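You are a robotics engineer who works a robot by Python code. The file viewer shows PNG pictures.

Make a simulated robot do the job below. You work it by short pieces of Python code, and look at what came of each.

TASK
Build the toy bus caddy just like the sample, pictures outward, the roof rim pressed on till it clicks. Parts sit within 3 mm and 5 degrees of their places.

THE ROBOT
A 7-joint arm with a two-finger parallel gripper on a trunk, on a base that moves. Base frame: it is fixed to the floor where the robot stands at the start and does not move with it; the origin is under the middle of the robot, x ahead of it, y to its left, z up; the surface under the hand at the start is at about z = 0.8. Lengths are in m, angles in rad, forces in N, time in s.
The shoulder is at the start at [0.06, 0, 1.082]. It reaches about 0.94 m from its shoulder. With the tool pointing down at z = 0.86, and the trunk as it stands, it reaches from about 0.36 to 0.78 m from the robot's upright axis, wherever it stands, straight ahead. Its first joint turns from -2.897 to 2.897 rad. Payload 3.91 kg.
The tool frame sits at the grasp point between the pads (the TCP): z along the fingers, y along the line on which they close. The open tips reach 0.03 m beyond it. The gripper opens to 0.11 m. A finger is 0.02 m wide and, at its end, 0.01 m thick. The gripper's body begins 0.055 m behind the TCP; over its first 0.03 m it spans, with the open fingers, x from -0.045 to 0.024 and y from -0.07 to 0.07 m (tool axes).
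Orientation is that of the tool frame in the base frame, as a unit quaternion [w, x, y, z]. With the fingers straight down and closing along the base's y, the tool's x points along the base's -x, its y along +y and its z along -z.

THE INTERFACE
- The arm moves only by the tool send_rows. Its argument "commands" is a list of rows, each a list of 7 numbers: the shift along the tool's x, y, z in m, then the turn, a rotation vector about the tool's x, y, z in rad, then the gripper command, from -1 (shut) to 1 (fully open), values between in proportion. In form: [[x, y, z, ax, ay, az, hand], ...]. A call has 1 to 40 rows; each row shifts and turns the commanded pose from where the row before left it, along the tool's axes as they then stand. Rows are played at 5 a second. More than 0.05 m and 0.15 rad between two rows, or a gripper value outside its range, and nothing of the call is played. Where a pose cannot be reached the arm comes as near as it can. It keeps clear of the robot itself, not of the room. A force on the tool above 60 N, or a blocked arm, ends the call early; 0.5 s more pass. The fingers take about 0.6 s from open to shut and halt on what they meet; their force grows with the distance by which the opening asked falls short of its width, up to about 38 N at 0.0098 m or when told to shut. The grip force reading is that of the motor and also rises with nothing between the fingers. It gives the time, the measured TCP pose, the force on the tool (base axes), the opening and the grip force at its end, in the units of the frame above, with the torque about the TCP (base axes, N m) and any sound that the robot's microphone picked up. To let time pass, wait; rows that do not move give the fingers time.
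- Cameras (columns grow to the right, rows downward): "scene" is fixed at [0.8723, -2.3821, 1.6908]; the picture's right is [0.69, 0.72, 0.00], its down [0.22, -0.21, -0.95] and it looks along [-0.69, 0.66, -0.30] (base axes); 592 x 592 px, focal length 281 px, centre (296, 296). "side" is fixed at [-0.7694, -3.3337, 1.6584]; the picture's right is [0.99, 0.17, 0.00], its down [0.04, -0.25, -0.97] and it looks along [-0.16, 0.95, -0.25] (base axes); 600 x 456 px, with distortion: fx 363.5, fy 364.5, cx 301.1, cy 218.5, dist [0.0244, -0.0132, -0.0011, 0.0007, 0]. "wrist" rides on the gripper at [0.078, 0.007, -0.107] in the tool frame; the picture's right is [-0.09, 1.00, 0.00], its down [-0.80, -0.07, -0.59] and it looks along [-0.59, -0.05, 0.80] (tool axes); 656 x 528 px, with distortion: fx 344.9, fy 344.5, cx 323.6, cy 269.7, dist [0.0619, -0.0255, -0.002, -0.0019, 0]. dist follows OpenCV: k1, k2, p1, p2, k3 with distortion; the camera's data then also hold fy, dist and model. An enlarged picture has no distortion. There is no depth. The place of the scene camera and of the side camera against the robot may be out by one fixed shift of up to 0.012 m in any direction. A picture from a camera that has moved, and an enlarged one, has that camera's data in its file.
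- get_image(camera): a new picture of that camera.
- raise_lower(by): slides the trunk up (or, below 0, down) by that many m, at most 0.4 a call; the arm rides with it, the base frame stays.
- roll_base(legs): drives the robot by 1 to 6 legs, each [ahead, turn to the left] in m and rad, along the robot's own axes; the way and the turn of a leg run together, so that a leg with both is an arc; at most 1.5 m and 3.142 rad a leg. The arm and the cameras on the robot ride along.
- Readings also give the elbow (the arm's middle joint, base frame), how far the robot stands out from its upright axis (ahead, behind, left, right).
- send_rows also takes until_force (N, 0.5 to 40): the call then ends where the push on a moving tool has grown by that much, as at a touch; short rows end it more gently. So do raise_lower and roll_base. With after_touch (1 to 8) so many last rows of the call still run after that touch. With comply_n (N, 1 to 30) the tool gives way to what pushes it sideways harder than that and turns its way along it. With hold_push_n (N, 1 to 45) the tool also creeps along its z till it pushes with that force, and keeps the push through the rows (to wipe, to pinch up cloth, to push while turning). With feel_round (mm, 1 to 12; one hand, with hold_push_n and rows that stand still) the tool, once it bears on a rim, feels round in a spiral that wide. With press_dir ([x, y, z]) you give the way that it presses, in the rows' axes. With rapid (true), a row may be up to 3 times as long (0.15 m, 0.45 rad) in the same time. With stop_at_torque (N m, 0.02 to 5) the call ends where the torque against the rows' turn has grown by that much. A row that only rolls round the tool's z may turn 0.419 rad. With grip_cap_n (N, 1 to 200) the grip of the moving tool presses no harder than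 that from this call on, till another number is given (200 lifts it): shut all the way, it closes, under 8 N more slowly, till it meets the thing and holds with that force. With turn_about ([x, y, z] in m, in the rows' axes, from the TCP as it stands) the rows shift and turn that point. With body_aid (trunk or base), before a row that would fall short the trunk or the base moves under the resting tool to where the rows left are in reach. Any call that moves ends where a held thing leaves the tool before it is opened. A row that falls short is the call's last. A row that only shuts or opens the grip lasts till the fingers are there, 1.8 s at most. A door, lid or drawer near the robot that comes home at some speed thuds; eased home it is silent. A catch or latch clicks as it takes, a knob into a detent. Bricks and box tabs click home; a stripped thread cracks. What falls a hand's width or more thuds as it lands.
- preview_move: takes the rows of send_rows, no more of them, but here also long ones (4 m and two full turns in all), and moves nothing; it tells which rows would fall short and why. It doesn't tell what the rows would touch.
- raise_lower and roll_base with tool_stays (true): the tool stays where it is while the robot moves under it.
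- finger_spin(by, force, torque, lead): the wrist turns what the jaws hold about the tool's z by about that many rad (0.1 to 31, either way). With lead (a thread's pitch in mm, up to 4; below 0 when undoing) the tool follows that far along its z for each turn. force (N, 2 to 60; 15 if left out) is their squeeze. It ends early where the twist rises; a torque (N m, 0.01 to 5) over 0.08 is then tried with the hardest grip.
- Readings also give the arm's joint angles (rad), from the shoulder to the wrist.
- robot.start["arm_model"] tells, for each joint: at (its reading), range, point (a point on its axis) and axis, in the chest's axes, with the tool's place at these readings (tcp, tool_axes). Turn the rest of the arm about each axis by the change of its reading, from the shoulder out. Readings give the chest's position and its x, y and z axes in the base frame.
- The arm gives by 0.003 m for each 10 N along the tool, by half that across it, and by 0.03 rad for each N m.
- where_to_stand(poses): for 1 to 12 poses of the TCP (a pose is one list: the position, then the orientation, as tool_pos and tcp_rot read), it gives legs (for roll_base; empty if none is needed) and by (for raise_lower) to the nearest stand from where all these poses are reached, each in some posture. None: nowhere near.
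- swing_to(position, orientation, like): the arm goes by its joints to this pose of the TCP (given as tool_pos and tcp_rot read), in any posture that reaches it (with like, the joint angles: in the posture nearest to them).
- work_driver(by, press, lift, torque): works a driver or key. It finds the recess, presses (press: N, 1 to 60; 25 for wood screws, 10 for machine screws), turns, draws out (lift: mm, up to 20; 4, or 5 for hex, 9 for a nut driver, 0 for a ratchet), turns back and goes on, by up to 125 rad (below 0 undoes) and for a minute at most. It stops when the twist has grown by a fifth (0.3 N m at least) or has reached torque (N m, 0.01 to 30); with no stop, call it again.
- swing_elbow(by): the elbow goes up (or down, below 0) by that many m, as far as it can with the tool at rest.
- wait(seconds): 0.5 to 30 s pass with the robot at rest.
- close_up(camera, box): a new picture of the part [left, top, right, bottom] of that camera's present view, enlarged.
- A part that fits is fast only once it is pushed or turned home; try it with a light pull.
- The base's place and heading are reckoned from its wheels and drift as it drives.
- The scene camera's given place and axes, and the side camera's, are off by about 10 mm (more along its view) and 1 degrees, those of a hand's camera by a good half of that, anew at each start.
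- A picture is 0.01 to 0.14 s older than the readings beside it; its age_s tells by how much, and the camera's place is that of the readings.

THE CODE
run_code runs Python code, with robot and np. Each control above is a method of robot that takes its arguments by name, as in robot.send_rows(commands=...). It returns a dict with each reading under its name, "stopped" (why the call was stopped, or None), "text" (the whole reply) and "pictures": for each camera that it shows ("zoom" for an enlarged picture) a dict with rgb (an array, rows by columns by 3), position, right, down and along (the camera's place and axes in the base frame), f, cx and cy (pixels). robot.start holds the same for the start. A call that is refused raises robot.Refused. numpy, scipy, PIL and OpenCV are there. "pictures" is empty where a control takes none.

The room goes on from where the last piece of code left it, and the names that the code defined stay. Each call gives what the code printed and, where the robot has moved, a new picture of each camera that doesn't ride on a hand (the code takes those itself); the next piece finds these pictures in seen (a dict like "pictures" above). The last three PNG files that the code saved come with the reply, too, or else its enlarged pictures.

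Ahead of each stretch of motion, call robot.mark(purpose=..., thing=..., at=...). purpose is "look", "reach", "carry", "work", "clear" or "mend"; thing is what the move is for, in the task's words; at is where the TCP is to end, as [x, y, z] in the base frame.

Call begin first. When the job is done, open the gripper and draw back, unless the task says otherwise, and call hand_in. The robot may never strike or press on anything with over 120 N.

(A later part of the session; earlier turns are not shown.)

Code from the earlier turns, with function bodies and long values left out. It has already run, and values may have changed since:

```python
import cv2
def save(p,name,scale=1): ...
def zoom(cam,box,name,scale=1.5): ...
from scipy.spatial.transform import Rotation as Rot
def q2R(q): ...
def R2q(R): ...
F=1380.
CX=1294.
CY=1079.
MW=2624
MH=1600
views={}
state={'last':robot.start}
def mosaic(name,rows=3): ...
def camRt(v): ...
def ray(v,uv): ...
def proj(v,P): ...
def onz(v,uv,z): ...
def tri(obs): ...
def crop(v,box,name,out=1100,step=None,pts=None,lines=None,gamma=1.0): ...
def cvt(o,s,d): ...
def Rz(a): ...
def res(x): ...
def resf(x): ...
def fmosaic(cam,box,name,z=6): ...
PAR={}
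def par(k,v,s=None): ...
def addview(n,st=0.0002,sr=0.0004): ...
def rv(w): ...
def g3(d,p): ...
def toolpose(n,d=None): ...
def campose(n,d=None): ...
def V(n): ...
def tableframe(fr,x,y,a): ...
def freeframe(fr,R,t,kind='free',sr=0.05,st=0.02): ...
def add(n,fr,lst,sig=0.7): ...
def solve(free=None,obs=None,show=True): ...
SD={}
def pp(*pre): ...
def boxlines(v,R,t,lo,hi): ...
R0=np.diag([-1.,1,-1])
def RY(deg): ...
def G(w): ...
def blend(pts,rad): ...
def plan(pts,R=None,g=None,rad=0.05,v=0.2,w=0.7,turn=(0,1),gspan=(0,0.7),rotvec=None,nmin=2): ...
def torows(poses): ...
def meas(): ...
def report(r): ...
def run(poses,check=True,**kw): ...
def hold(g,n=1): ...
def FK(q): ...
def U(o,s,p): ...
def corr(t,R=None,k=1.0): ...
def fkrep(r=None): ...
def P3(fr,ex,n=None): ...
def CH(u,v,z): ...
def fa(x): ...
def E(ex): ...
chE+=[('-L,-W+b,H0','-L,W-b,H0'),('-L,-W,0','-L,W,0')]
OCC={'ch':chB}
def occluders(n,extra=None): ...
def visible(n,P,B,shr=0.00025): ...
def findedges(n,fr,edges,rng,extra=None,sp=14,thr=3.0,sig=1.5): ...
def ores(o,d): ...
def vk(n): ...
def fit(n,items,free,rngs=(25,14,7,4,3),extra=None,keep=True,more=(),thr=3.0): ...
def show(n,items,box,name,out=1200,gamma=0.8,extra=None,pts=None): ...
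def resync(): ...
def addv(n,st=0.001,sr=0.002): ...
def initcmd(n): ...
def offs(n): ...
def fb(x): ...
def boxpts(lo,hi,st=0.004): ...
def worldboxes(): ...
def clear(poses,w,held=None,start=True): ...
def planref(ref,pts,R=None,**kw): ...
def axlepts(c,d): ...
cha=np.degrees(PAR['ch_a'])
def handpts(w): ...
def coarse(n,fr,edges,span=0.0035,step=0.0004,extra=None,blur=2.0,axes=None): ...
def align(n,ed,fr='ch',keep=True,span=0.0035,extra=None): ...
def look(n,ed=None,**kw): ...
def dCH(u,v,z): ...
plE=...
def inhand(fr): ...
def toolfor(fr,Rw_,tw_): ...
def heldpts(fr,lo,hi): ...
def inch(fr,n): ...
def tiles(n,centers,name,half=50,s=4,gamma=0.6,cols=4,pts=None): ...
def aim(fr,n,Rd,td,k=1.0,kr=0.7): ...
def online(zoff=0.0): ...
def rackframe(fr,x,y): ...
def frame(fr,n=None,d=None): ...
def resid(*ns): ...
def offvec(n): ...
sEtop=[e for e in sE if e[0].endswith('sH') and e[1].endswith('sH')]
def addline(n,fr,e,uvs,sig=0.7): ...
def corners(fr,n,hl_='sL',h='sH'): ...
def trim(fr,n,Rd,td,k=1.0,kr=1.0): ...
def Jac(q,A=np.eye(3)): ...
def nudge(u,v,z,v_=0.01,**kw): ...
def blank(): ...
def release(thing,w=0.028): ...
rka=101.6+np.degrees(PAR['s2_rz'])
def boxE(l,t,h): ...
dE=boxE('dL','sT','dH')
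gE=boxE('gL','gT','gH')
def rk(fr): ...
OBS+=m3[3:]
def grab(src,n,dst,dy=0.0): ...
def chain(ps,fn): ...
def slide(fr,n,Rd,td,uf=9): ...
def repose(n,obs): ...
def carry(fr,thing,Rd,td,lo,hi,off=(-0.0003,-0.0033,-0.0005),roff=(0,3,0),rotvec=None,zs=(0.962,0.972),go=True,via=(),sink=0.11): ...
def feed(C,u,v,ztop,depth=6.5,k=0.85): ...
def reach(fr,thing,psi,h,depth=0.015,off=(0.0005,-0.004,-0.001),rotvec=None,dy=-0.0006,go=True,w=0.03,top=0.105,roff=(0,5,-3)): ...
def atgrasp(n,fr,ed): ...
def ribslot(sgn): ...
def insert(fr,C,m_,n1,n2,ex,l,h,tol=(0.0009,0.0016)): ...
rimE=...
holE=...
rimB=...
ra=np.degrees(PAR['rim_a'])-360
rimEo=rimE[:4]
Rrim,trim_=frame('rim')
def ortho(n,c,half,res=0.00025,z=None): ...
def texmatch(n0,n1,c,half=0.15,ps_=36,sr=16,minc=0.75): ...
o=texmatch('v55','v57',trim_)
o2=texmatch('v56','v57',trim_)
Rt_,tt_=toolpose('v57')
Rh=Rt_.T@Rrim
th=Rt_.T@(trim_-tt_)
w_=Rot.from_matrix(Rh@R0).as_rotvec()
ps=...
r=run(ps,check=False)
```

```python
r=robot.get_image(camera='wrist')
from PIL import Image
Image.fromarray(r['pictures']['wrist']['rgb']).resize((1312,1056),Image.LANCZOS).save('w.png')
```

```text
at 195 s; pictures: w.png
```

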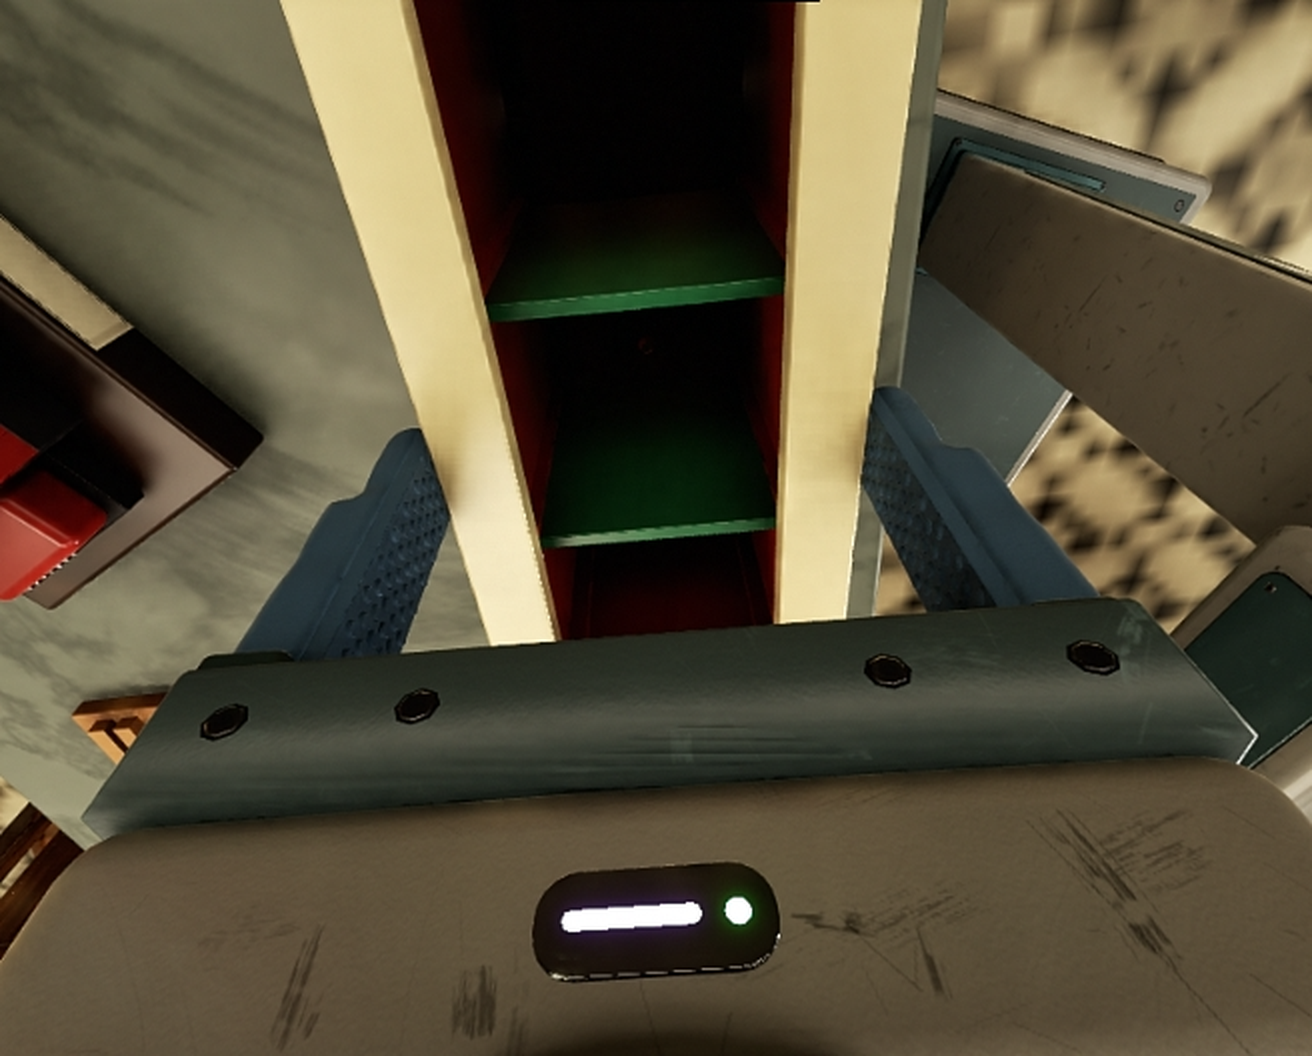

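```python
r=nudge(-1.0,0.8,-2.0)
mosaic('v59'); addv('v59'); print(inch('rimh','v59')); fkrep()
show('v59',[('ch',chE),('g1c',dE),('rimh',rimE)],(800,0,1900,1400),'a.png',out=1400,gamma=0.45)
```

```text
t 195.9 stop: None | meas [0.4286 0.0095 0.9669] m-c mm [ 1.51 -2.49 -0.55] rot mrad [ 1.3  8.4 -2.1] read-m [ 1.13 -1.28 -1.41] F [0.7, -0.4, -0.4] T [0.0, -0.03, 0.0] w 0.0951 gf 38.0
    ["joints allow a turn about the tool's z of: [6.283, -0.873]"]
dq [ 6.  7.  0. -3.  2. -4. -7.] ideal [ 3.2  3.8  0.5  0.7  1.2 -4.5 -3.6]
(array([[ 1.    ,  0.0019, -0.0016],
       [-0.0019,  1.    , -0.0041],
       [ 0.0016,  0.0041,  1.    ]]), array([-0.0008,  0.0002,  0.1346]))
FK-c [ 2.21 -4.1  -2.84] [-1.1  7.2 -2.2] read-c [ 2.64 -3.77 -1.96] [-0.2  9.7 -2.1] chest [0.0376, 0.2292, 1.0826] q [1.887, 0.49, -0.194, 1.915, 0.126, 0.752, -2.494]
a.png origin 800 0 scale 1.0
at 196 s; pictures: scene, side, a.png
```

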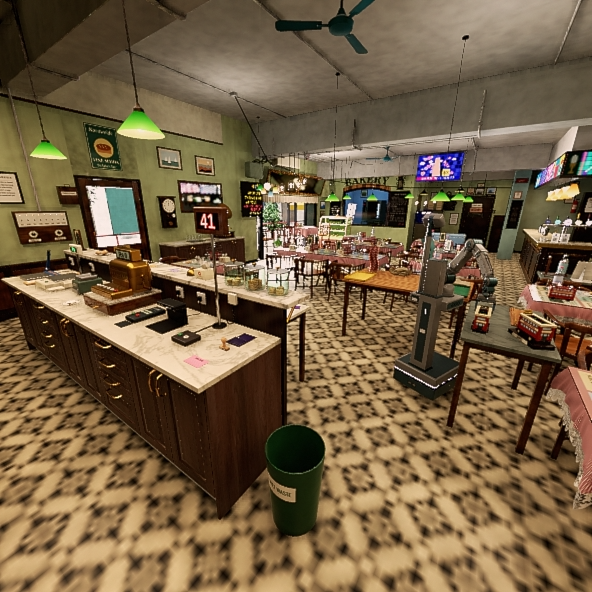

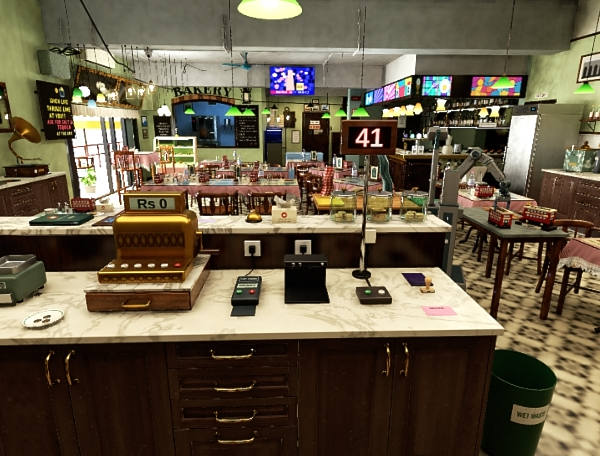

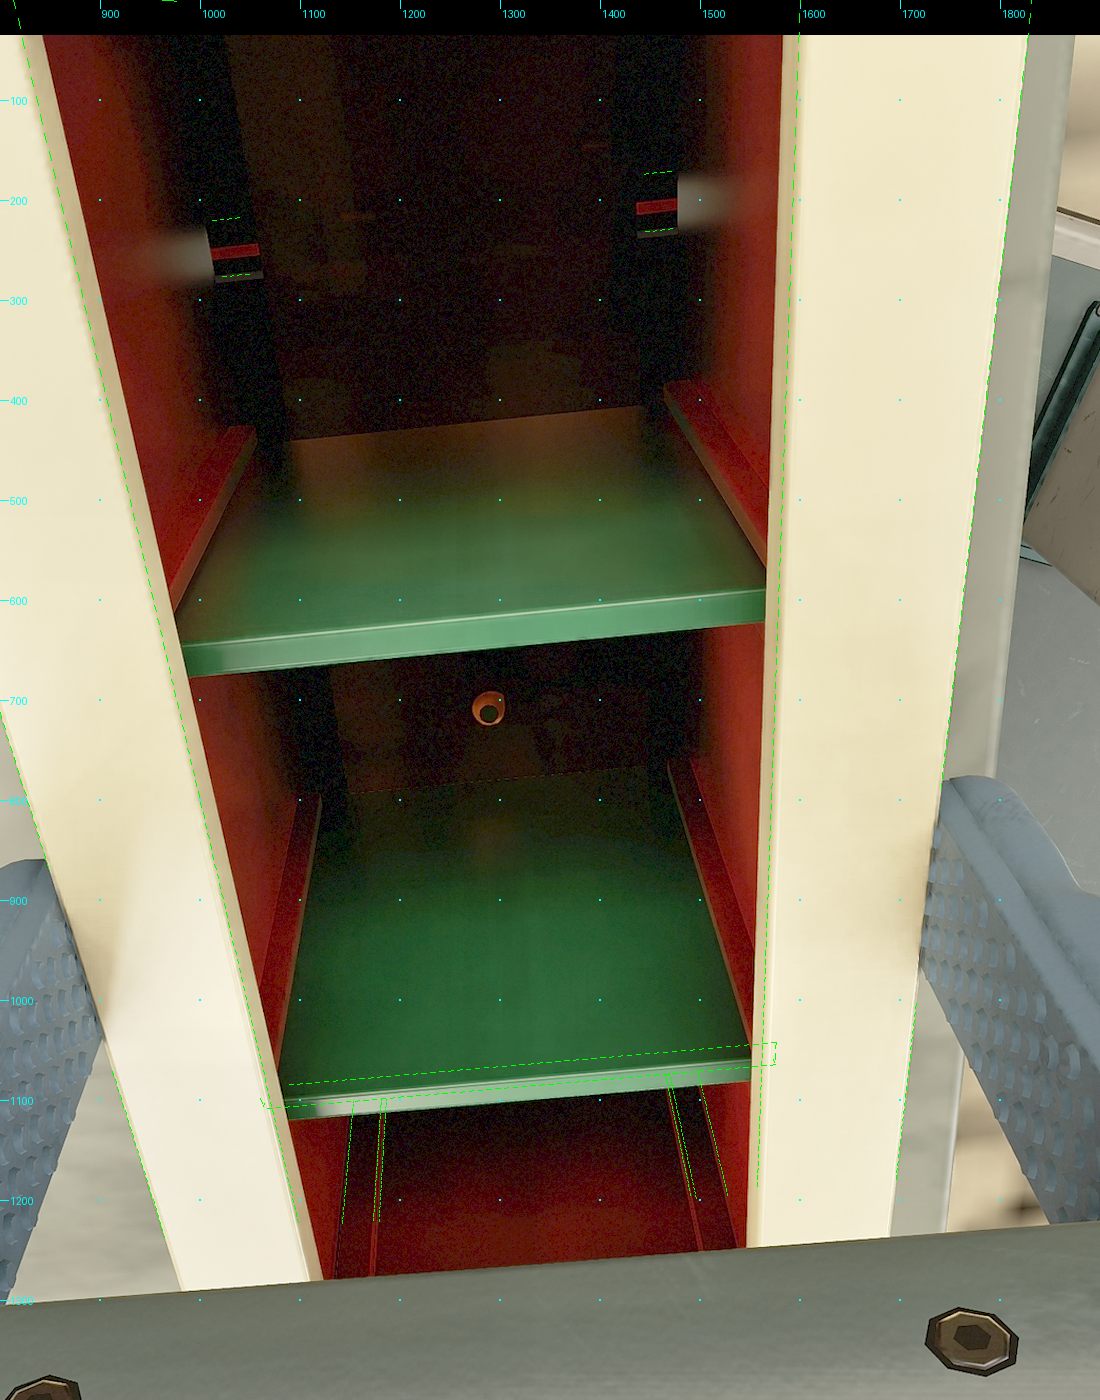

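```python
print(rimB, dE)
ex={'rimh':rimB}
for n in ['v58','v59']:
    if n=='v59':
        PAR['v59_tz']=-0.001; PAR['v59_ty']=0.0005
    os_=fit(n,[('ch',chE),('g1c',dE)],vk(n),rngs=(8,5,3),extra=ex,keep=False,thr=1.5); offs(n)
    R_,t_=inch('rimh',n); print(n,t_*1000,Rot.from_matrix(R_).as_rotvec()*1000,[round(SD[k]*1000,2) for k in vk(n)],[round(PAR[k]*1000,2) for k in vk(n)],vk(n))
show('v59',[('ch',chE),('g1c',dE),('rimh',rimE),('plc',plE)],(900,100,1700,1300),'a.png',out=1500,gamma=0.4,extra=ex)
```

```text
[('-rL,+(rW-rw),.006', 'rL,+rW,rH'), ('-rL,-(rW-rw),.006', 'rL,-rW,rH'), ('+(rL-rw),-rW,.006', '+rL,rW,rH'), ('-(rL-rw),-rW,.006', '-rL,rW,rH'), ('-rL,+(rW-.003),0', 'rL,+rW,rH'), ('-rL,-(rW-.003),0', 'rL,-rW,rH'), ('+(rL-.003),-rW,0', '+rL,rW,rH'), ('-(rL-.003),-rW,0', '-rL,rW,rH'), ('hu-hw,-hl,.01', 'hu+hw,hl,hh')] [('-dL,+sT,dH', 'dL,+sT,dH'), ('-dL,-sT,dH', 'dL,-sT,dH'), ('+dL,-sT,dH', '+dL,sT,dH'), ('-dL,-sT,dH', '-dL,sT,dH'), ('+dL,+sT,.013', '+dL,+sT,dH'), ('+dL,-sT,.013', '+dL,-sT,dH'), ('-dL,+sT,.013', '-dL,+sT,dH'), ('-dL,-sT,.013', '-dL,-sT,dH')]
v58 ch 62 pts, med 0.69 rms 1.08 | v58 g1c 44 pts, med 0.11 rms 0.21 | 
v58 true-cmd mm [ 1.07 -1.66 -2.72] mrad [-0.7  7.4 -1.3]
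v58 [  1.0742  -0.3747 134.4231] [ 3.5098  0.5413 -1.0507] [np.float64(0.14), np.float64(0.15), np.float64(0.16), np.float64(0.96), np.float64(0.89), np.float64(0.87)] [-0.51, -0.09, -0.69, 0.19, 0.11, -0.84] ['v58_tx', 'v58_ty', 'v58_tz', 'v58_rx', 'v58_ry', 'v58_rz']
v59 ch 59 pts, med 0.74 rms 1.19 | v59 g1c 22 pts, med 0.03 rms 0.08 | 
v59 true-cmd mm [ 1.06 -2.94  1.63] mrad [ 3.3  8.5 -2. ]
v59 [ -1.0536   0.6712 136.7743] [ 3.795  -3.5645 -1.7513] [np.float64(0.23), np.float64(0.27), np.float64(0.22), np.float64(1.86), np.float64(1.52), np.float64(1.35)] [-0.44, -0.45, 2.18, 1.99, 0.07, 0.15] ['v59_tx', 'v59_ty', 'v59_tz', 'v59_rx', 'v59_ry', 'v59_rz']
a.png origin 900 100 scale 1.25
at 196 s; pictures: a.png
```

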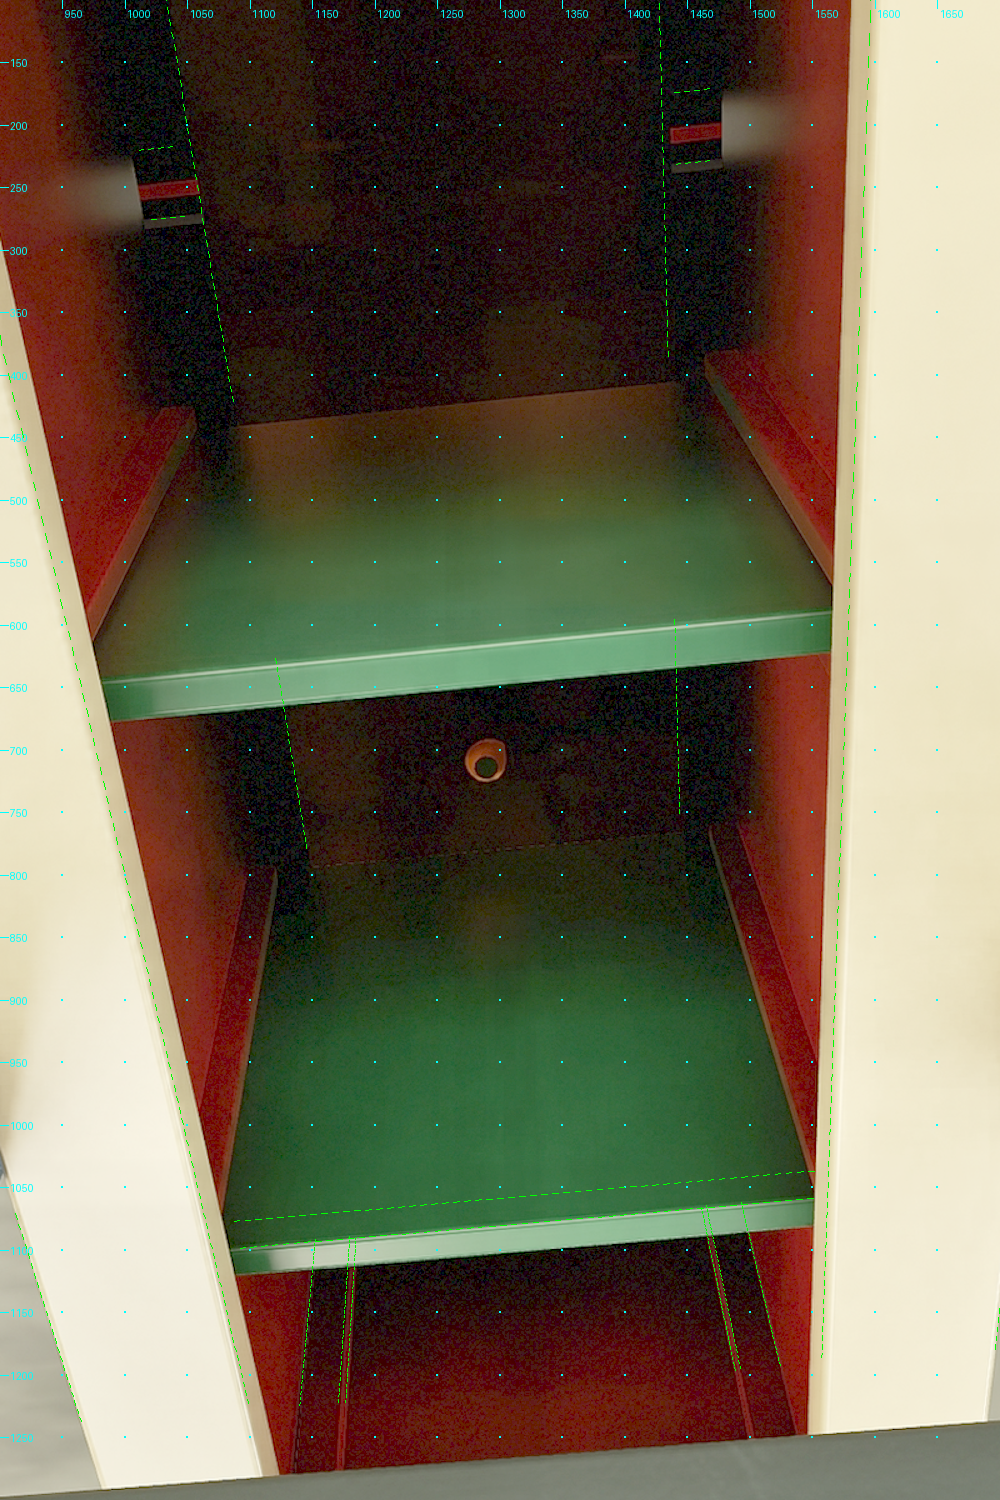

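```python
n='v59'
for k,x in zip(vk(n),[-0.0004,0.0002,-0.0022,0,0,0]): PAR[k]=x
os_=fit(n,[('ch',chE),('g1c',dE)],vk(n),rngs=(6,4,3),extra=ex,keep=False,thr=1.5); offs(n)
R_,t_=inch('rimh',n); print(n,t_*1000,Rot.from_matrix(R_).as_rotvec()*1000,[round(PAR[k]*1000,2) for k in vk(n)])
show('v59',[('ch',chE),('g1c',dE),('rimh',rimE)],(900,100,1700,1300),'a.png',out=1200,gamma=0.4,extra=ex)
```

```text
v59 ch 51 pts, med 1.02 rms 1.21 | v59 g1c 44 pts, med 0.16 rms 0.29 | 
v59 true-cmd mm [ 1.09 -3.25 -3.4 ] mrad [ 8.9  8.7 -1.7]
v59 [ -1.1868   0.6766 131.7514] [ 3.0005 -9.1678 -1.4647] [-0.42, -0.76, -2.85, 7.65, 0.3, 0.42]
a.png origin 900 100 scale 1.0
at 196 s; pictures: a.png
```

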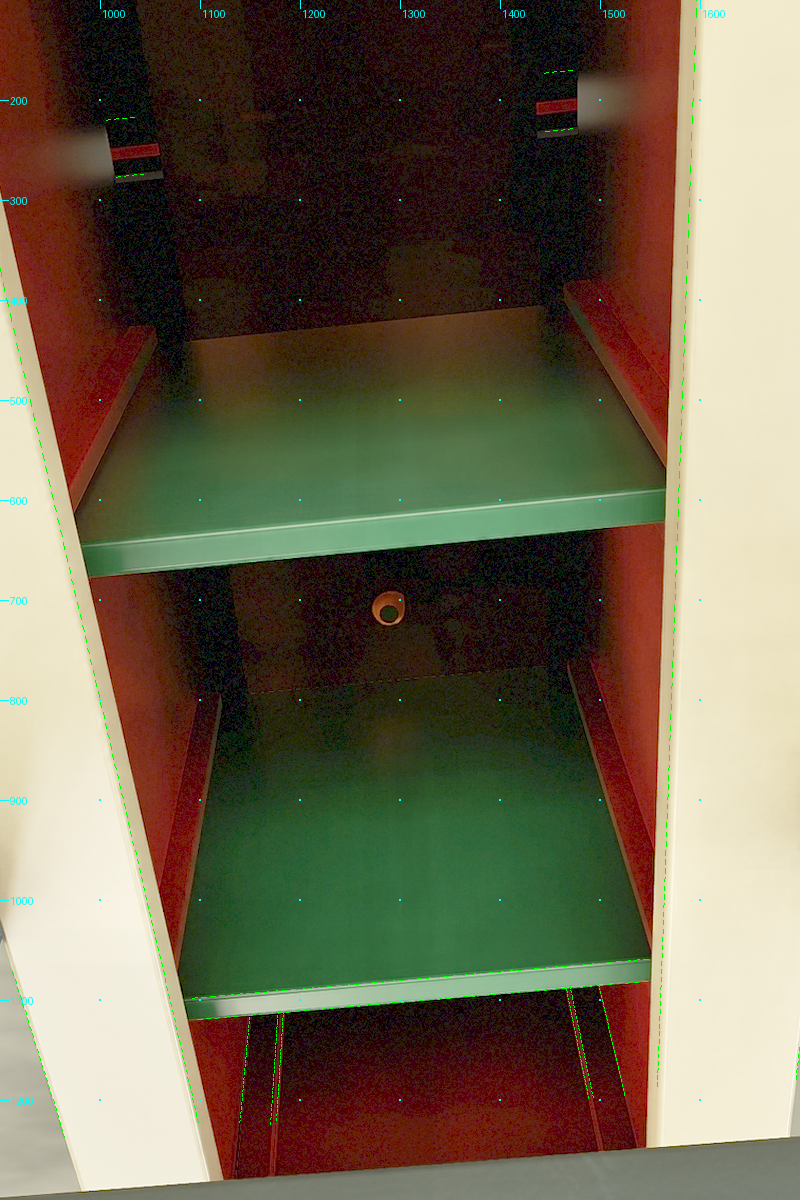

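```python
def track(n0,n1,pts,h=28,sr=30):
    a=(255*(views[n0]['rgb']/255.)**0.5).astype(np.float32); b=(255*(views[n1]['rgb']/255.)**0.5).astype(np.float32)
    a=cv2.GaussianBlur(a,(0,0),1.2); b=cv2.GaussianBlur(b,(0,0),1.2); L_=[]; v0=V(n0)
    for (x,y,z,*hh_) in pts:
        k=hh_[0] if hh_ else h
        m=cv2.matchTemplate(b[y-k-sr:y+k+sr,x-k-sr:x+k+sr],a[y-k:y+k,x-k:x+k],cv2.TM_CCOEFF_NORMED); j,i=np.unravel_index(m.argmax(),m.shape)
        if not(0<j<2*sr and 0<i<2*sr): print('edge',x,y); continue
        dx=i-sr+0.5*(m[j,i-1]-m[j,i+1])/(m[j,i-1]-2*m[j,i]+m[j,i+1]); dy=j-sr+0.5*(m[j-1,i]-m[j+1,i])/(m[j-1,i]-2*m[j,i]+m[j+1,i])
        d=v0['along']+v0['right']*(x-CX)/F+v0['down']*(y-CY)/F; P=v0['position']+d*(z-v0['position'][2])/d[2]
        print((x,y),round(float(m.max()),3),round(dx,1),round(dy,1),np.round(P,3))
        L_.append((f'{P[0]},{P[1]},{P[2]}',(x+dx,y+dy)))
    add(n1,'w',L_,0.7); return OBS.pop()
crop(views['v58'],(0,0,MW,MH),'a.png',out=1500,gamma=0.55)
print({k:round(PAR[k]*1000,1) for k in PAR if '_' not in k})
```

```text
a.png origin 0 0 scale 0.5716
{'L': 104.6, 'W': 43.7, 'H0': 25.6, 'H1': 130.7, 'a': 9.8, 'b': 13.8, 'g0': 2.8, 'g1': 7.9, 's': 59.8, 'sw': 3.8, 'sd': 11.6, 'p': 16.0, 'ph': 8.3, 'zt': 800.5, 'padx': 9.7, 'padz': 30.1, 'pL': 87.7, 'pW': 28.9, 'pT': 7.2, 'pado': 0.8, 'rL': 108.5, 'rW': 47.7, 'rH': 12.3, 'rw': 17.8, 'hu': 99.5, 'hw': 5.2, 'hl': 28.9, 'hh': 21.3, 'hs': 2.4, 'hsl': 26.2, 'sL': 94.4, 'sH': 103.6, 'sT': 1.9, 'rc': 32.0, 'rg': 2.5, 'rt': 2.9, 'rd': 4.1, 'eL': 33.4, 'gL': 25.0, 'gT': 2.0, 'gH': 28.9, 'zr': 812.8, 'dL': 35.6, 'dH': 95.5}
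at 196 s; pictures: a.png
```

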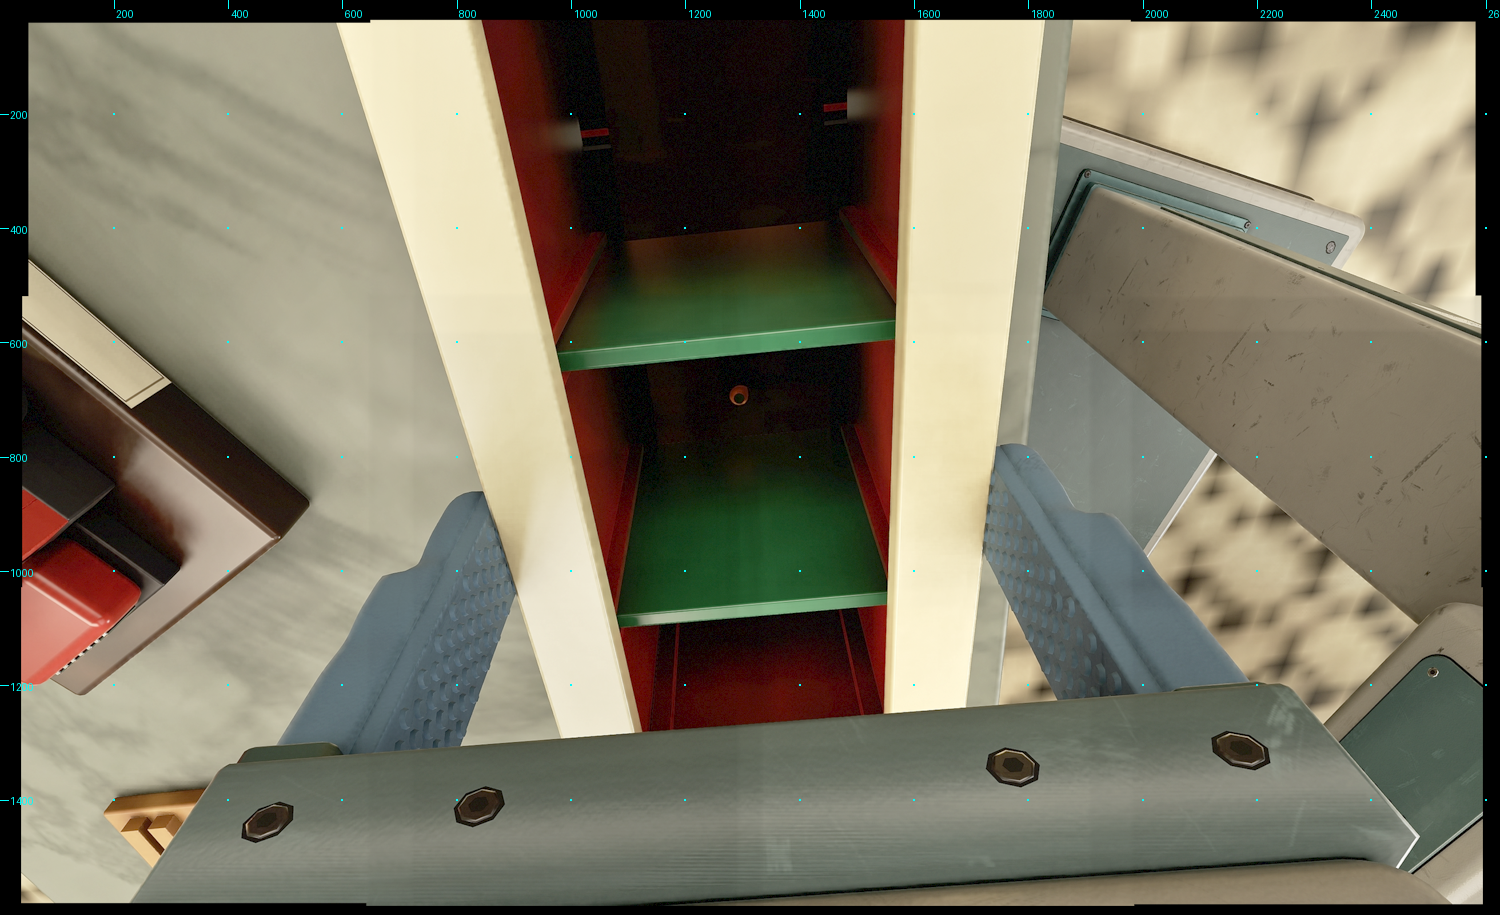

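```python
o=track('v58','v59',[(1293,692,0.833),(1030,235,0.818),(1470,188,0.818),(250,690,0.812,40),(520,900,0.81,50),(300,1000,0.825),(230,1430,0.815,40),(1905,305,0.25),(2182,395,0.25),(2328,432,0.24),(2100,1020,0.0,60),(2330,1100,0.0,60),(2300,200,0,60),(1060,420,0.835),(1480,375,0.835)])
n='v59'
os_=fit(n,[('g1c',dE)],vk(n),rngs=(4,3),extra=ex,keep=False,thr=1.5,more=[o]); offs(n)
print(np.round(ores(o,PAR),1).tolist())
R_,t_=inch('rimh',n); print(n,t_*1000,Rot.from_matrix(R_).as_rotvec()*1000,[round(PAR[k]*1000,2) for k in vk(n)])
```

```text
(1293, 692) 0.973 -4.0 17.1 [0.425 0.026 0.833]
(1030, 235) 0.989 -5.2 19.3 [ 0.474 -0.041  0.818]
(1470, 188) 0.991 -4.5 19.3 [ 0.404 -0.054  0.818]
(250, 690) 0.998 -5.2 16.9 [0.629 0.051 0.812]
(520, 900) 0.999 -4.0 15.2 [0.589 0.096 0.81 ]
(300, 1000) 0.998 -4.3 15.7 [0.633 0.116 0.825]
(230, 1430) 0.997 -3.1 11.6 [0.709 0.277 0.815]
(1905, 305) 0.99 -1.4 5.6 [0.084 0.007 0.25 ]
(2182, 395) 0.931 -1.3 6.1 [-0.087  0.036  0.25 ]
(2328, 432) 0.996 -0.9 5.2 [-0.187  0.048  0.24 ]
(2100, 1020) 0.994 0.4 2.4 [-0.431  0.601  0.   ]
(2330, 1100) 0.998 -0.3 3.0 [-0.711  0.677  0.   ]
(2300, 200) 1.0 -0.8 4.3 [-0.268 -0.055  0.   ]
(1060, 420) 0.952 -4.7 19.9 [ 0.468 -0.017  0.835]
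(1480, 375) 0.938 -5.2 20.2 [ 0.4   -0.03   0.835]
v59 g1c 44 pts, med 0.08 rms 0.3 | 
v59 true-cmd mm [ 1.08 -3.09 -2.83] mrad [-0.7  7.5 -1.6]
[[-0.2, 0.3], [0.0, 0.2], [-0.4, 0.2], [0.5, -0.1], [-0.0, -0.2], [0.2, -0.3], [0.1, 0.3], [0.1, 0.1], [0.2, -0.8], [-0.0, -0.0], [-0.8, 0.8], [-0.0, -0.1], [-0.1, 0.0], [-0.4, -0.4], [0.4, -0.6]]
v59 [ -1.3425   0.6762 132.3084] [ 3.5702  0.5531 -1.3921] [-0.43, -0.61, -2.29, -2.01, -0.9, 0.52]
at 196 s; pictures: none, as the robot has not moved
```

```python
PT=[(1293,692,0.833),(1030,235,0.818),(1470,188,0.818),(250,690,0.812,40),(520,900,0.81,50),(300,1000,0.825),(230,1430,0.815,40),(1905,305,0.25),(2182,395,0.25),(2328,432,0.24),(2100,1020,0.0,60),(2330,1100,0.0,60),(2300,200,0,60),(1060,420,0.835),(1480,375,0.835)]
import io, contextlib
def rimlook(n,sr=45):
    mosaic(n); addv(n)
    with contextlib.redirect_stdout(io.StringIO()): o=track('v58',n,PT,sr=sr)
    solve(vk(n),[o],show=False); offs(n); print(np.round(ores(o,PAR),1).tolist())
    R_,t_=inch('rimh',n); print(n,'rim in chassis',np.round(t_*1000,2),np.round(Rot.from_matrix(R_).as_rotvec()*1000,1))
r=nudge(1.1,-0.6,-0.3)
rimlook('v60')
```

```text
t 196.5 stop: None | meas [0.429  0.0105 0.965 ] m-c mm [ 1.54 -2.62 -2.2 ] rot mrad [-0.9 10.1 -0.9] read-m [ 0.31 -0.34  1.44] F [0.2, -0.5, -0.4] T [-0.01, 0.02, -0.01] w 0.0951 gf 37.8
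    ["joints allow a turn about the tool's z of: [6.283, -0.873]"]
dq [-2. -1.  0.  3.  0. -2.  3.] ideal [-2.4 -0.3  0.3  1.6 -0.1 -1.3  2.5]
v60 true-cmd mm [ 0.75 -2.95 -2.89] mrad [-0.8  7.6 -1.6]
[[-0.1, 0.3], [0.1, 0.1], [-0.1, 0.1], [0.3, 0.0], [0.1, -0.1], [-0.2, -0.1], [0.0, 0.3], [-0.1, 0.2], [0.4, -0.3], [-0.0, -0.1], [-0.4, 0.3], [-0.2, -0.1], [-0.0, -0.1], [0.0, -0.3], [-0.0, -0.2]]
v60 rim in chassis [ -0.05   0.38 131.95] [ 3.7  0.6 -1.4]
at 197 s; pictures: scene, side, 974_zoom.png, 975_zoom.png, 976_zoom.png
```

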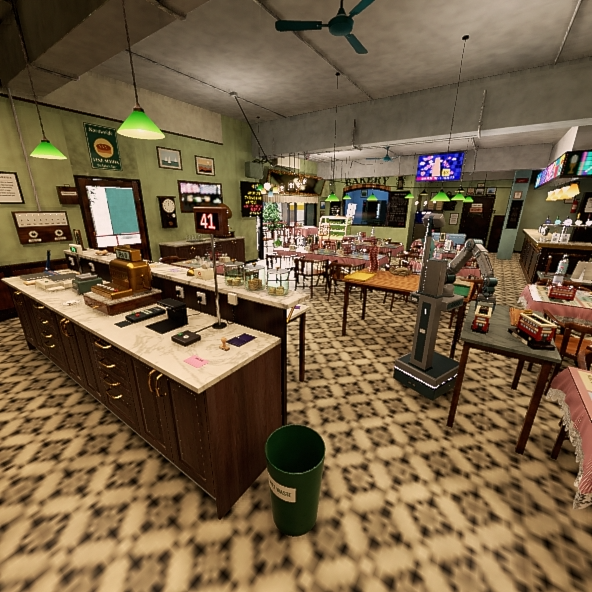

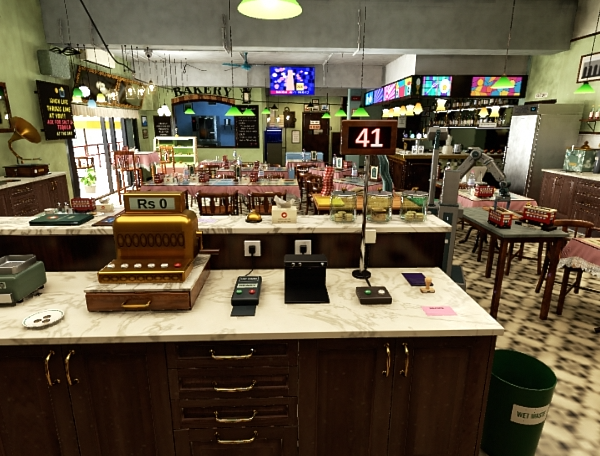

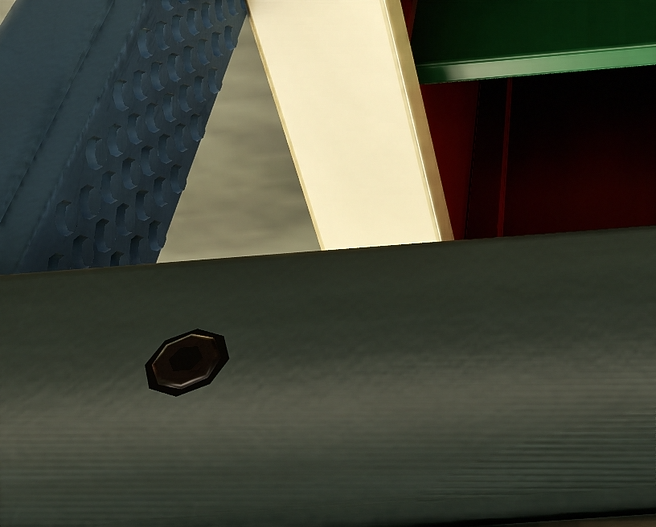

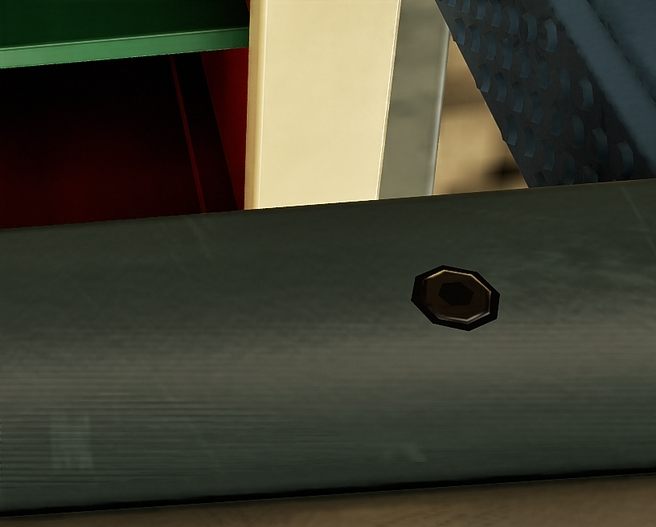

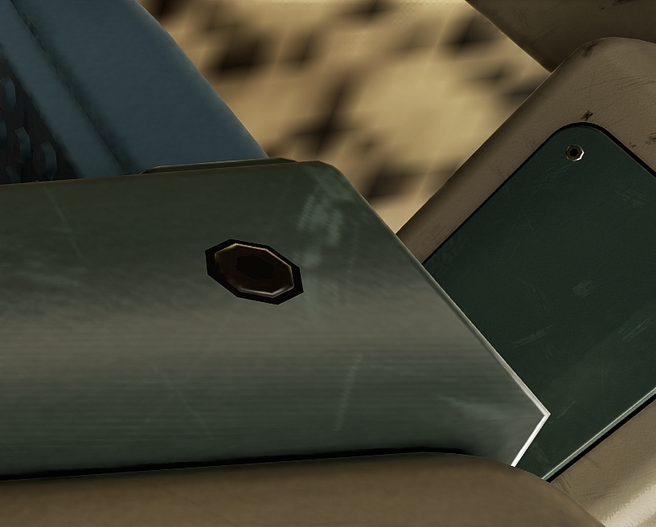

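```python
t_=state['cmd'][1].copy(); cmd0=t_.copy()
robot.mark(purpose='carry',thing='roof rim',at=list(map(float,CH(0,0,0.1565))))
r=run(plan([t_+dCH(0,-0.3,-9.0)],v=0.008),check=False,until_force=4)
print(r['text'][:600])
rimlook('v61',sr=70); blank()
```

```text
t 198.6 stop: stopped in row 8: the force on the tool changed by as much as was asked; the commanded pose now lies on the row's line, as far along as the tool got | meas [0.4294 0.012  0.9591] m-c mm [ 1.69 -1.2   0.9 ] rot mrad [ 0.6  8.9 -2.4] read-m [ 0.86 -2.01 -1.67] F [-2.1, 2.0, -2.1] T [-0.27, -0.16, -0.15] w 0.0951 gf 38.1
    ["joints allow a turn about the tool's z of: [6.283, -0.873]", 'heard: snap', "stopped in row 8: the force on the tool changed by as much as was asked; the commanded pose now lies on the row's line, as far along as the tool got"]
t: 198.6
tool_pos: [0.4303, 0.01, 0.9574]
tcp_rot: [0.003, 0.769, -0.64, -0.003]
contact_force: [-2.1, 2.0, -2.1]
torque: [-0.27, -0.16, -0.15]
grip_width: 0.0951
gripper_force: 38.1
joint angles: [1.887, 0.501, -0.19, 1.922, 0.129, 0.735, -2.492]
elbow: [0.2356, 0.1849, 1.3983]
joints allow a turn about the tool's z of: [6.283, -0.873]
trunk travel left (down, up): [-0.529, 0.081]
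robot x, y, heading: [0.0377, 0.2265, 1.412]
stands out: [0.25, 0.257, 0.258, 0.485]
chest position: [0.0376, 0.2293, 1.0825]
chest axes: [[0.1593, 0.9872, 0.0], [-0.9872, 0.1593, 0.0001], [0.0001, 0.0, 1.0]]
heard:
v61 true-cmd mm [ 0.79 -2.78 -1.26] mrad [-1.7  7.6 -1.9]
[[0.1, 0.6], [0.3, -0.1], [-0.7, -0.0], [0.9, -0.8], [-0.3, -0.3], [0.3, -0.7], [-0.5, 1.5], [0.1, -0.2], [0.0, -0.6], [-0.0, -0.0], [-0.2, 0.4], [-0.0, -0.1], [-0.0, -0.2], [-0.4, 0.6], [0.5, -0.2]]
v61 rim in chassis [  0.09   0.02 124.58] [ 3.8  1.5 -1.7]
at 199 s; pictures: scene, side, a.png
```

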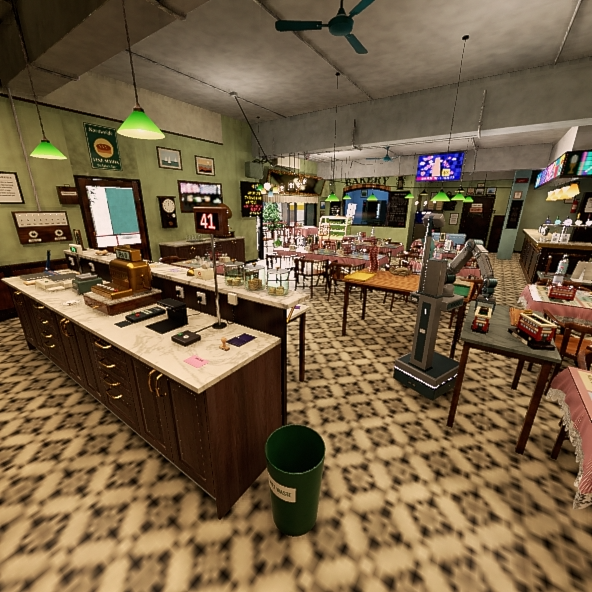

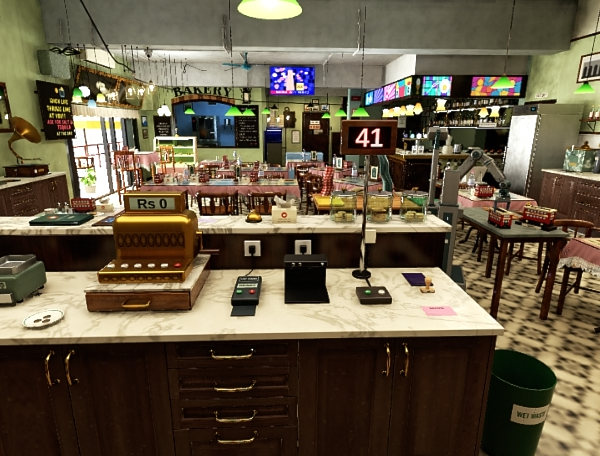

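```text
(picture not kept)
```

```python
online(-0.002); print(state['cmd'][1])
t_=state['cmd'][1].copy()
robot.mark(purpose='work',thing='roof rim',at=list(map(float,CH(0,0,0.1555))))
ps=plan([t_+dCH(0,0,-4.0)],v=0.01); ps=ps+[ps[-1]]*2
r=run(ps,check=False)
rimlook('v62',sr=80); blank()
```

```text
[0.4277 0.0132 0.9602]
t 200.1 stop: None | meas [0.4295 0.012  0.9591] m-c mm [ 1.71 -1.17  2.85] rot mrad [ 0.9  8.8 -2.5] read-m [ 0.85 -2.04 -1.68] F [0.7, 1.5, 9.5] T [0.01, -0.17, 0.08] w 0.0951 gf 37.7
    ['mean force: [2.72, 1.26, 8.45]', "joints allow a turn about the tool's z of: [6.283, -1.047]"]
v62 true-cmd mm [ 0.78 -2.81  0.71] mrad [-1.3  7.8 -1.9]
[[-0.0, 0.5], [0.3, -0.1], [-0.9, -0.1], [1.2, -0.8], [-0.1, -0.3], [-0.0, -0.8], [-0.5, 1.4], [-0.1, -0.2], [0.2, -0.6], [-0.1, -0.0], [-0.2, 0.5], [0.2, -0.2], [-0.1, -0.2], [-0.7, 0.4], [0.9, 0.2]]
v62 rim in chassis [  0.07   0.04 124.63] [ 3.9  1.  -1.7]
at 200 s; pictures: scene, side, a.png
```

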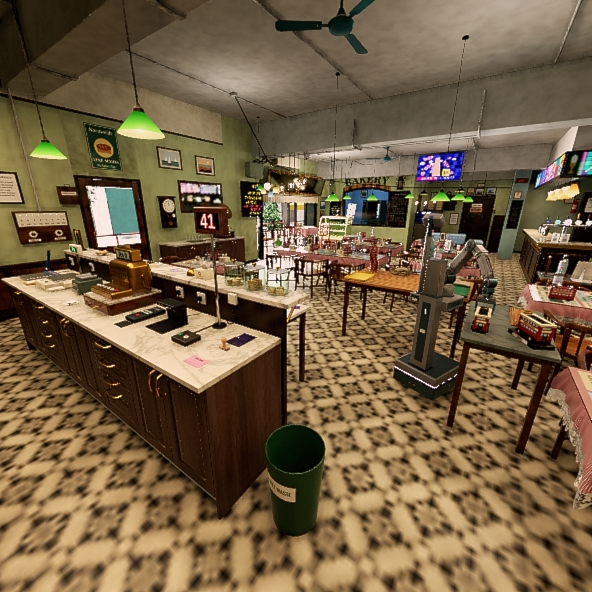

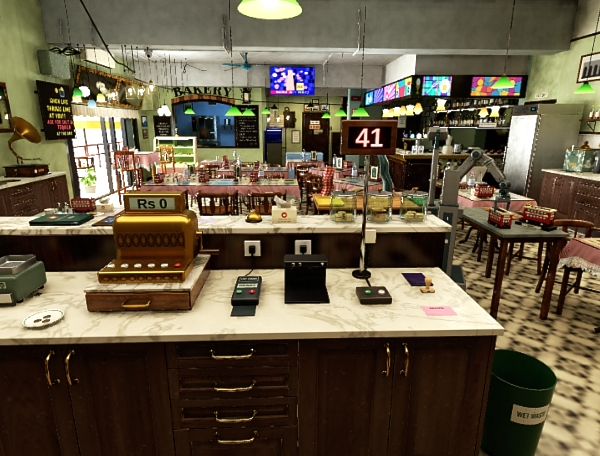

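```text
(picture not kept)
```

```python
t_=state['cmd'][1].copy()
ps=plan([t_+dCH(0,0,4.8)],v=0.01); ps=ps+[ps[-1]]*3
r=run(ps,check=False)
rimlook('v63',sr=80); blank()
```

```text
t 201.8 stop: None | meas [0.4294 0.0121 0.959 ] m-c mm [ 1.68 -1.15 -2.03] rot mrad [ 1.1  9.1 -2.6] read-m [ 0.87 -2.06 -1.6 ] F [-1.4, 1.7, -6.4] T [-0.05, -0.44, 0.14] w 0.0951 gf 38.1
    ['mean force: [-0.3, 1.35, -5.81]', "joints allow a turn about the tool's z of: [6.283, -0.873]"]
v63 true-cmd mm [ 0.78 -2.83 -4.12] mrad [-1.1  7.6 -1.8]
[[-0.0, 0.7], [0.2, -0.0], [-0.9, 0.1], [1.1, -0.8], [-0.1, -0.3], [-0.1, -0.9], [-0.6, 1.5], [-0.1, 0.2], [0.1, -0.5], [-0.1, -0.3], [-0.1, 0.4], [0.1, -0.0], [-0.0, -0.5], [-0.2, 0.3], [0.7, -0.0]]
v63 rim in chassis [  0.07   0.03 124.6 ] [ 3.7  0.8 -1.6]
at 202 s; pictures: scene, side, a.png
```

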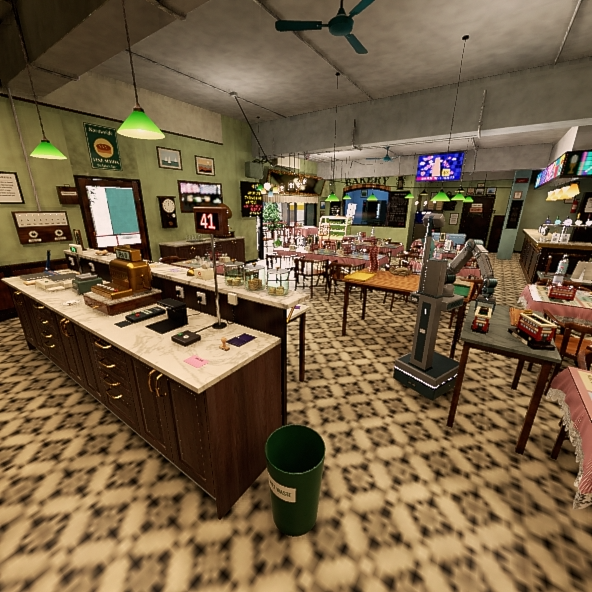

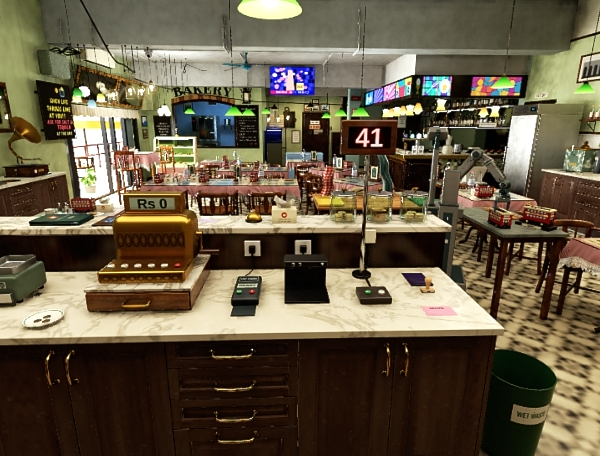

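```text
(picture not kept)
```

```python
Rr,tr=frame('rimh','v63')
r=release('roof rim',0.11)
rimlook('v64',sr=80); fkrep()
print(gE,holE,rimE,OCC.keys())
print(frame('sg'))
ps=reach('sg','route sign',rka,PAR['gH'],depth=-0.015,go=False,top=0.04)
blank()
```

```text
t 203.2 stop: None | meas [0.4295 0.012  0.959 ] m-c mm [ 1.75 -1.25 -2.04] rot mrad [ 1.1  8.4 -2.5] read-m [ 0.91 -2.16 -1.6 ] F [-0.6, -0.1, 0.6] T [-0.02, 0.0, -0.03] w 0.1098 gf 0.2
    ['mean force: [-0.61, 0.05, -0.52]', "joints allow a turn about the tool's z of: [6.283, -1.047]"]
v64 true-cmd mm [ 0.92 -2.96 -4.2 ] mrad [-0.9  7.5 -1.7]
[[-0.1, 0.7], [0.1, -0.2], [-0.6, -0.1], [0.9, -1.0], [-0.7, -0.3], [-0.1, -1.0], [0.7, 1.5], [-0.3, -0.3], [0.2, -0.4], [-0.3, -0.1], [0.2, 2.2], [-0.3, -0.3], [-0.0, -0.4], [-0.7, 0.3], [1.2, 0.3]]
v64 rim in chassis [ -0.08  -0.09 124.52] [ 3.6  0.7 -1.4]
FK-c [ 2.29 -2.69 -3.6 ] [ 0.7  7.3 -1.6] read-c [ 2.65 -3.41 -3.63] [-0.2  9.7 -2.1] chest [0.0376, 0.2292, 1.0826] q [1.887, 0.501, -0.188, 1.922, 0.129, 0.735, -2.492]
[('-gL,+gT,gH', 'gL,+gT,gH'), ('-gL,-gT,gH', 'gL,-gT,gH'), ('+gL,-gT,gH', '+gL,gT,gH'), ('-gL,-gT,gH', '-gL,gT,gH'), ('+gL,+gT,.013', '+gL,+gT,gH'), ('+gL,-gT,.013', '+gL,-gT,gH'), ('-gL,+gT,.013', '-gL,+gT,gH'), ('-gL,-gT,.013', '-gL,-gT,gH')] [('hu+hw,-hl,hh', 'hu+hw,hl,hh'), ('hu-hw,-hl,hh', 'hu-hw,hl,hh'), ('hu-hw,+hl,hh', 'hu+hw,+hl,hh'), ('hu-hw,-hl,hh', 'hu+hw,-hl,hh'), ('hu+hs,-hsl,hh', 'hu+hs,hsl,hh'), ('hu-hs,-hsl,hh', 'hu-hs,hsl,hh'), ('hu-hs,+hsl,hh', 'hu+hs,+hsl,hh'), ('hu-hs,-hsl,hh', 'hu+hs,-hsl,hh')] [('-rL,+rW,rH', 'rL,+rW,rH'), ('-rL,-rW,rH', 'rL,-rW,rH'), ('+rL,-rW,rH', '+rL,rW,rH'), ('-rL,-rW,rH', '-rL,rW,rH'), ('-rL+rw,+(rW-rw),rH', 'rL-rw,+(rW-rw),rH'), ('-rL+rw,-(rW-rw),rH', 'rL-rw,-(rW-rw),rH'), ('+(rL-rw),-rW+rw,rH', '+(rL-rw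),rW-rw,rH'), ('-(rL-rw),-rW+rw,rH', '-(rL-rw),rW-rw,rH')] dict_keys(['ch', 'sg', 's2c', 's1c', 'bkc', 'ftc', 'g2c', 'g1c'])
(array([[-0.21  , -0.9776,  0.0109],
       [ 0.9777, -0.21  ,  0.0023],
       [ 0.    ,  0.0112,  0.9999]]), array([0.5949, 0.3037, 0.8128]))
fing/ch: min 13.5 at row 5.3 of 14 [78, 78, 79, 66, 39, 16, 13, 27, 53, 85, 119, 153, 182, 194, 194]
fing/sg: min 11.1 at row 14.0 of 14 [305, 306, 309, 289, 253, 217, 182, 147, 112, 79, 51, 36, 17, 11, 11]
fing/s2c: min 12.6 at row 0.0 of 14 [12, 13, 19, 33, 30, 17, 16, 32, 62, 94, 128, 162, 194, 212, 216]
fing/s1c: min 12.3 at row 0.0 of 14 [12, 12, 19, 37, 51, 65, 85, 105, 130, 160, 191, 223, 253, 271, 274]
fing/ftc: min 20.8 at row 5.3 of 14 [85, 85, 85, 72, 44, 20, 20, 38, 64, 95, 129, 163, 194, 213, 216]
fing/g2c: min 24.2 at row 0.0 of 14 [24, 24, 30, 49, 69, 88, 112, 141, 171, 203, 235, 268, 299, 317, 320]
fing/g1c: min 17.5 at row 0.0 of 14 [17, 17, 23, 35, 32, 32, 49, 79, 111, 144, 178, 212, 244, 262, 266]
fing/table: min 27.1 at row 14.0 of 14 [130, 132, 144, 162, 158, 147, 135, 123, 112, 100, 88, 77, 55, 34, 27]
fing/rackbase: min 16.1 at row 14.0 of 14 [273, 274, 278, 265, 231, 198, 165, 135, 109, 90, 78, 66, 44, 23, 16]
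14 every row is in reach
at 203 s; pictures: scene, side, a.png
```

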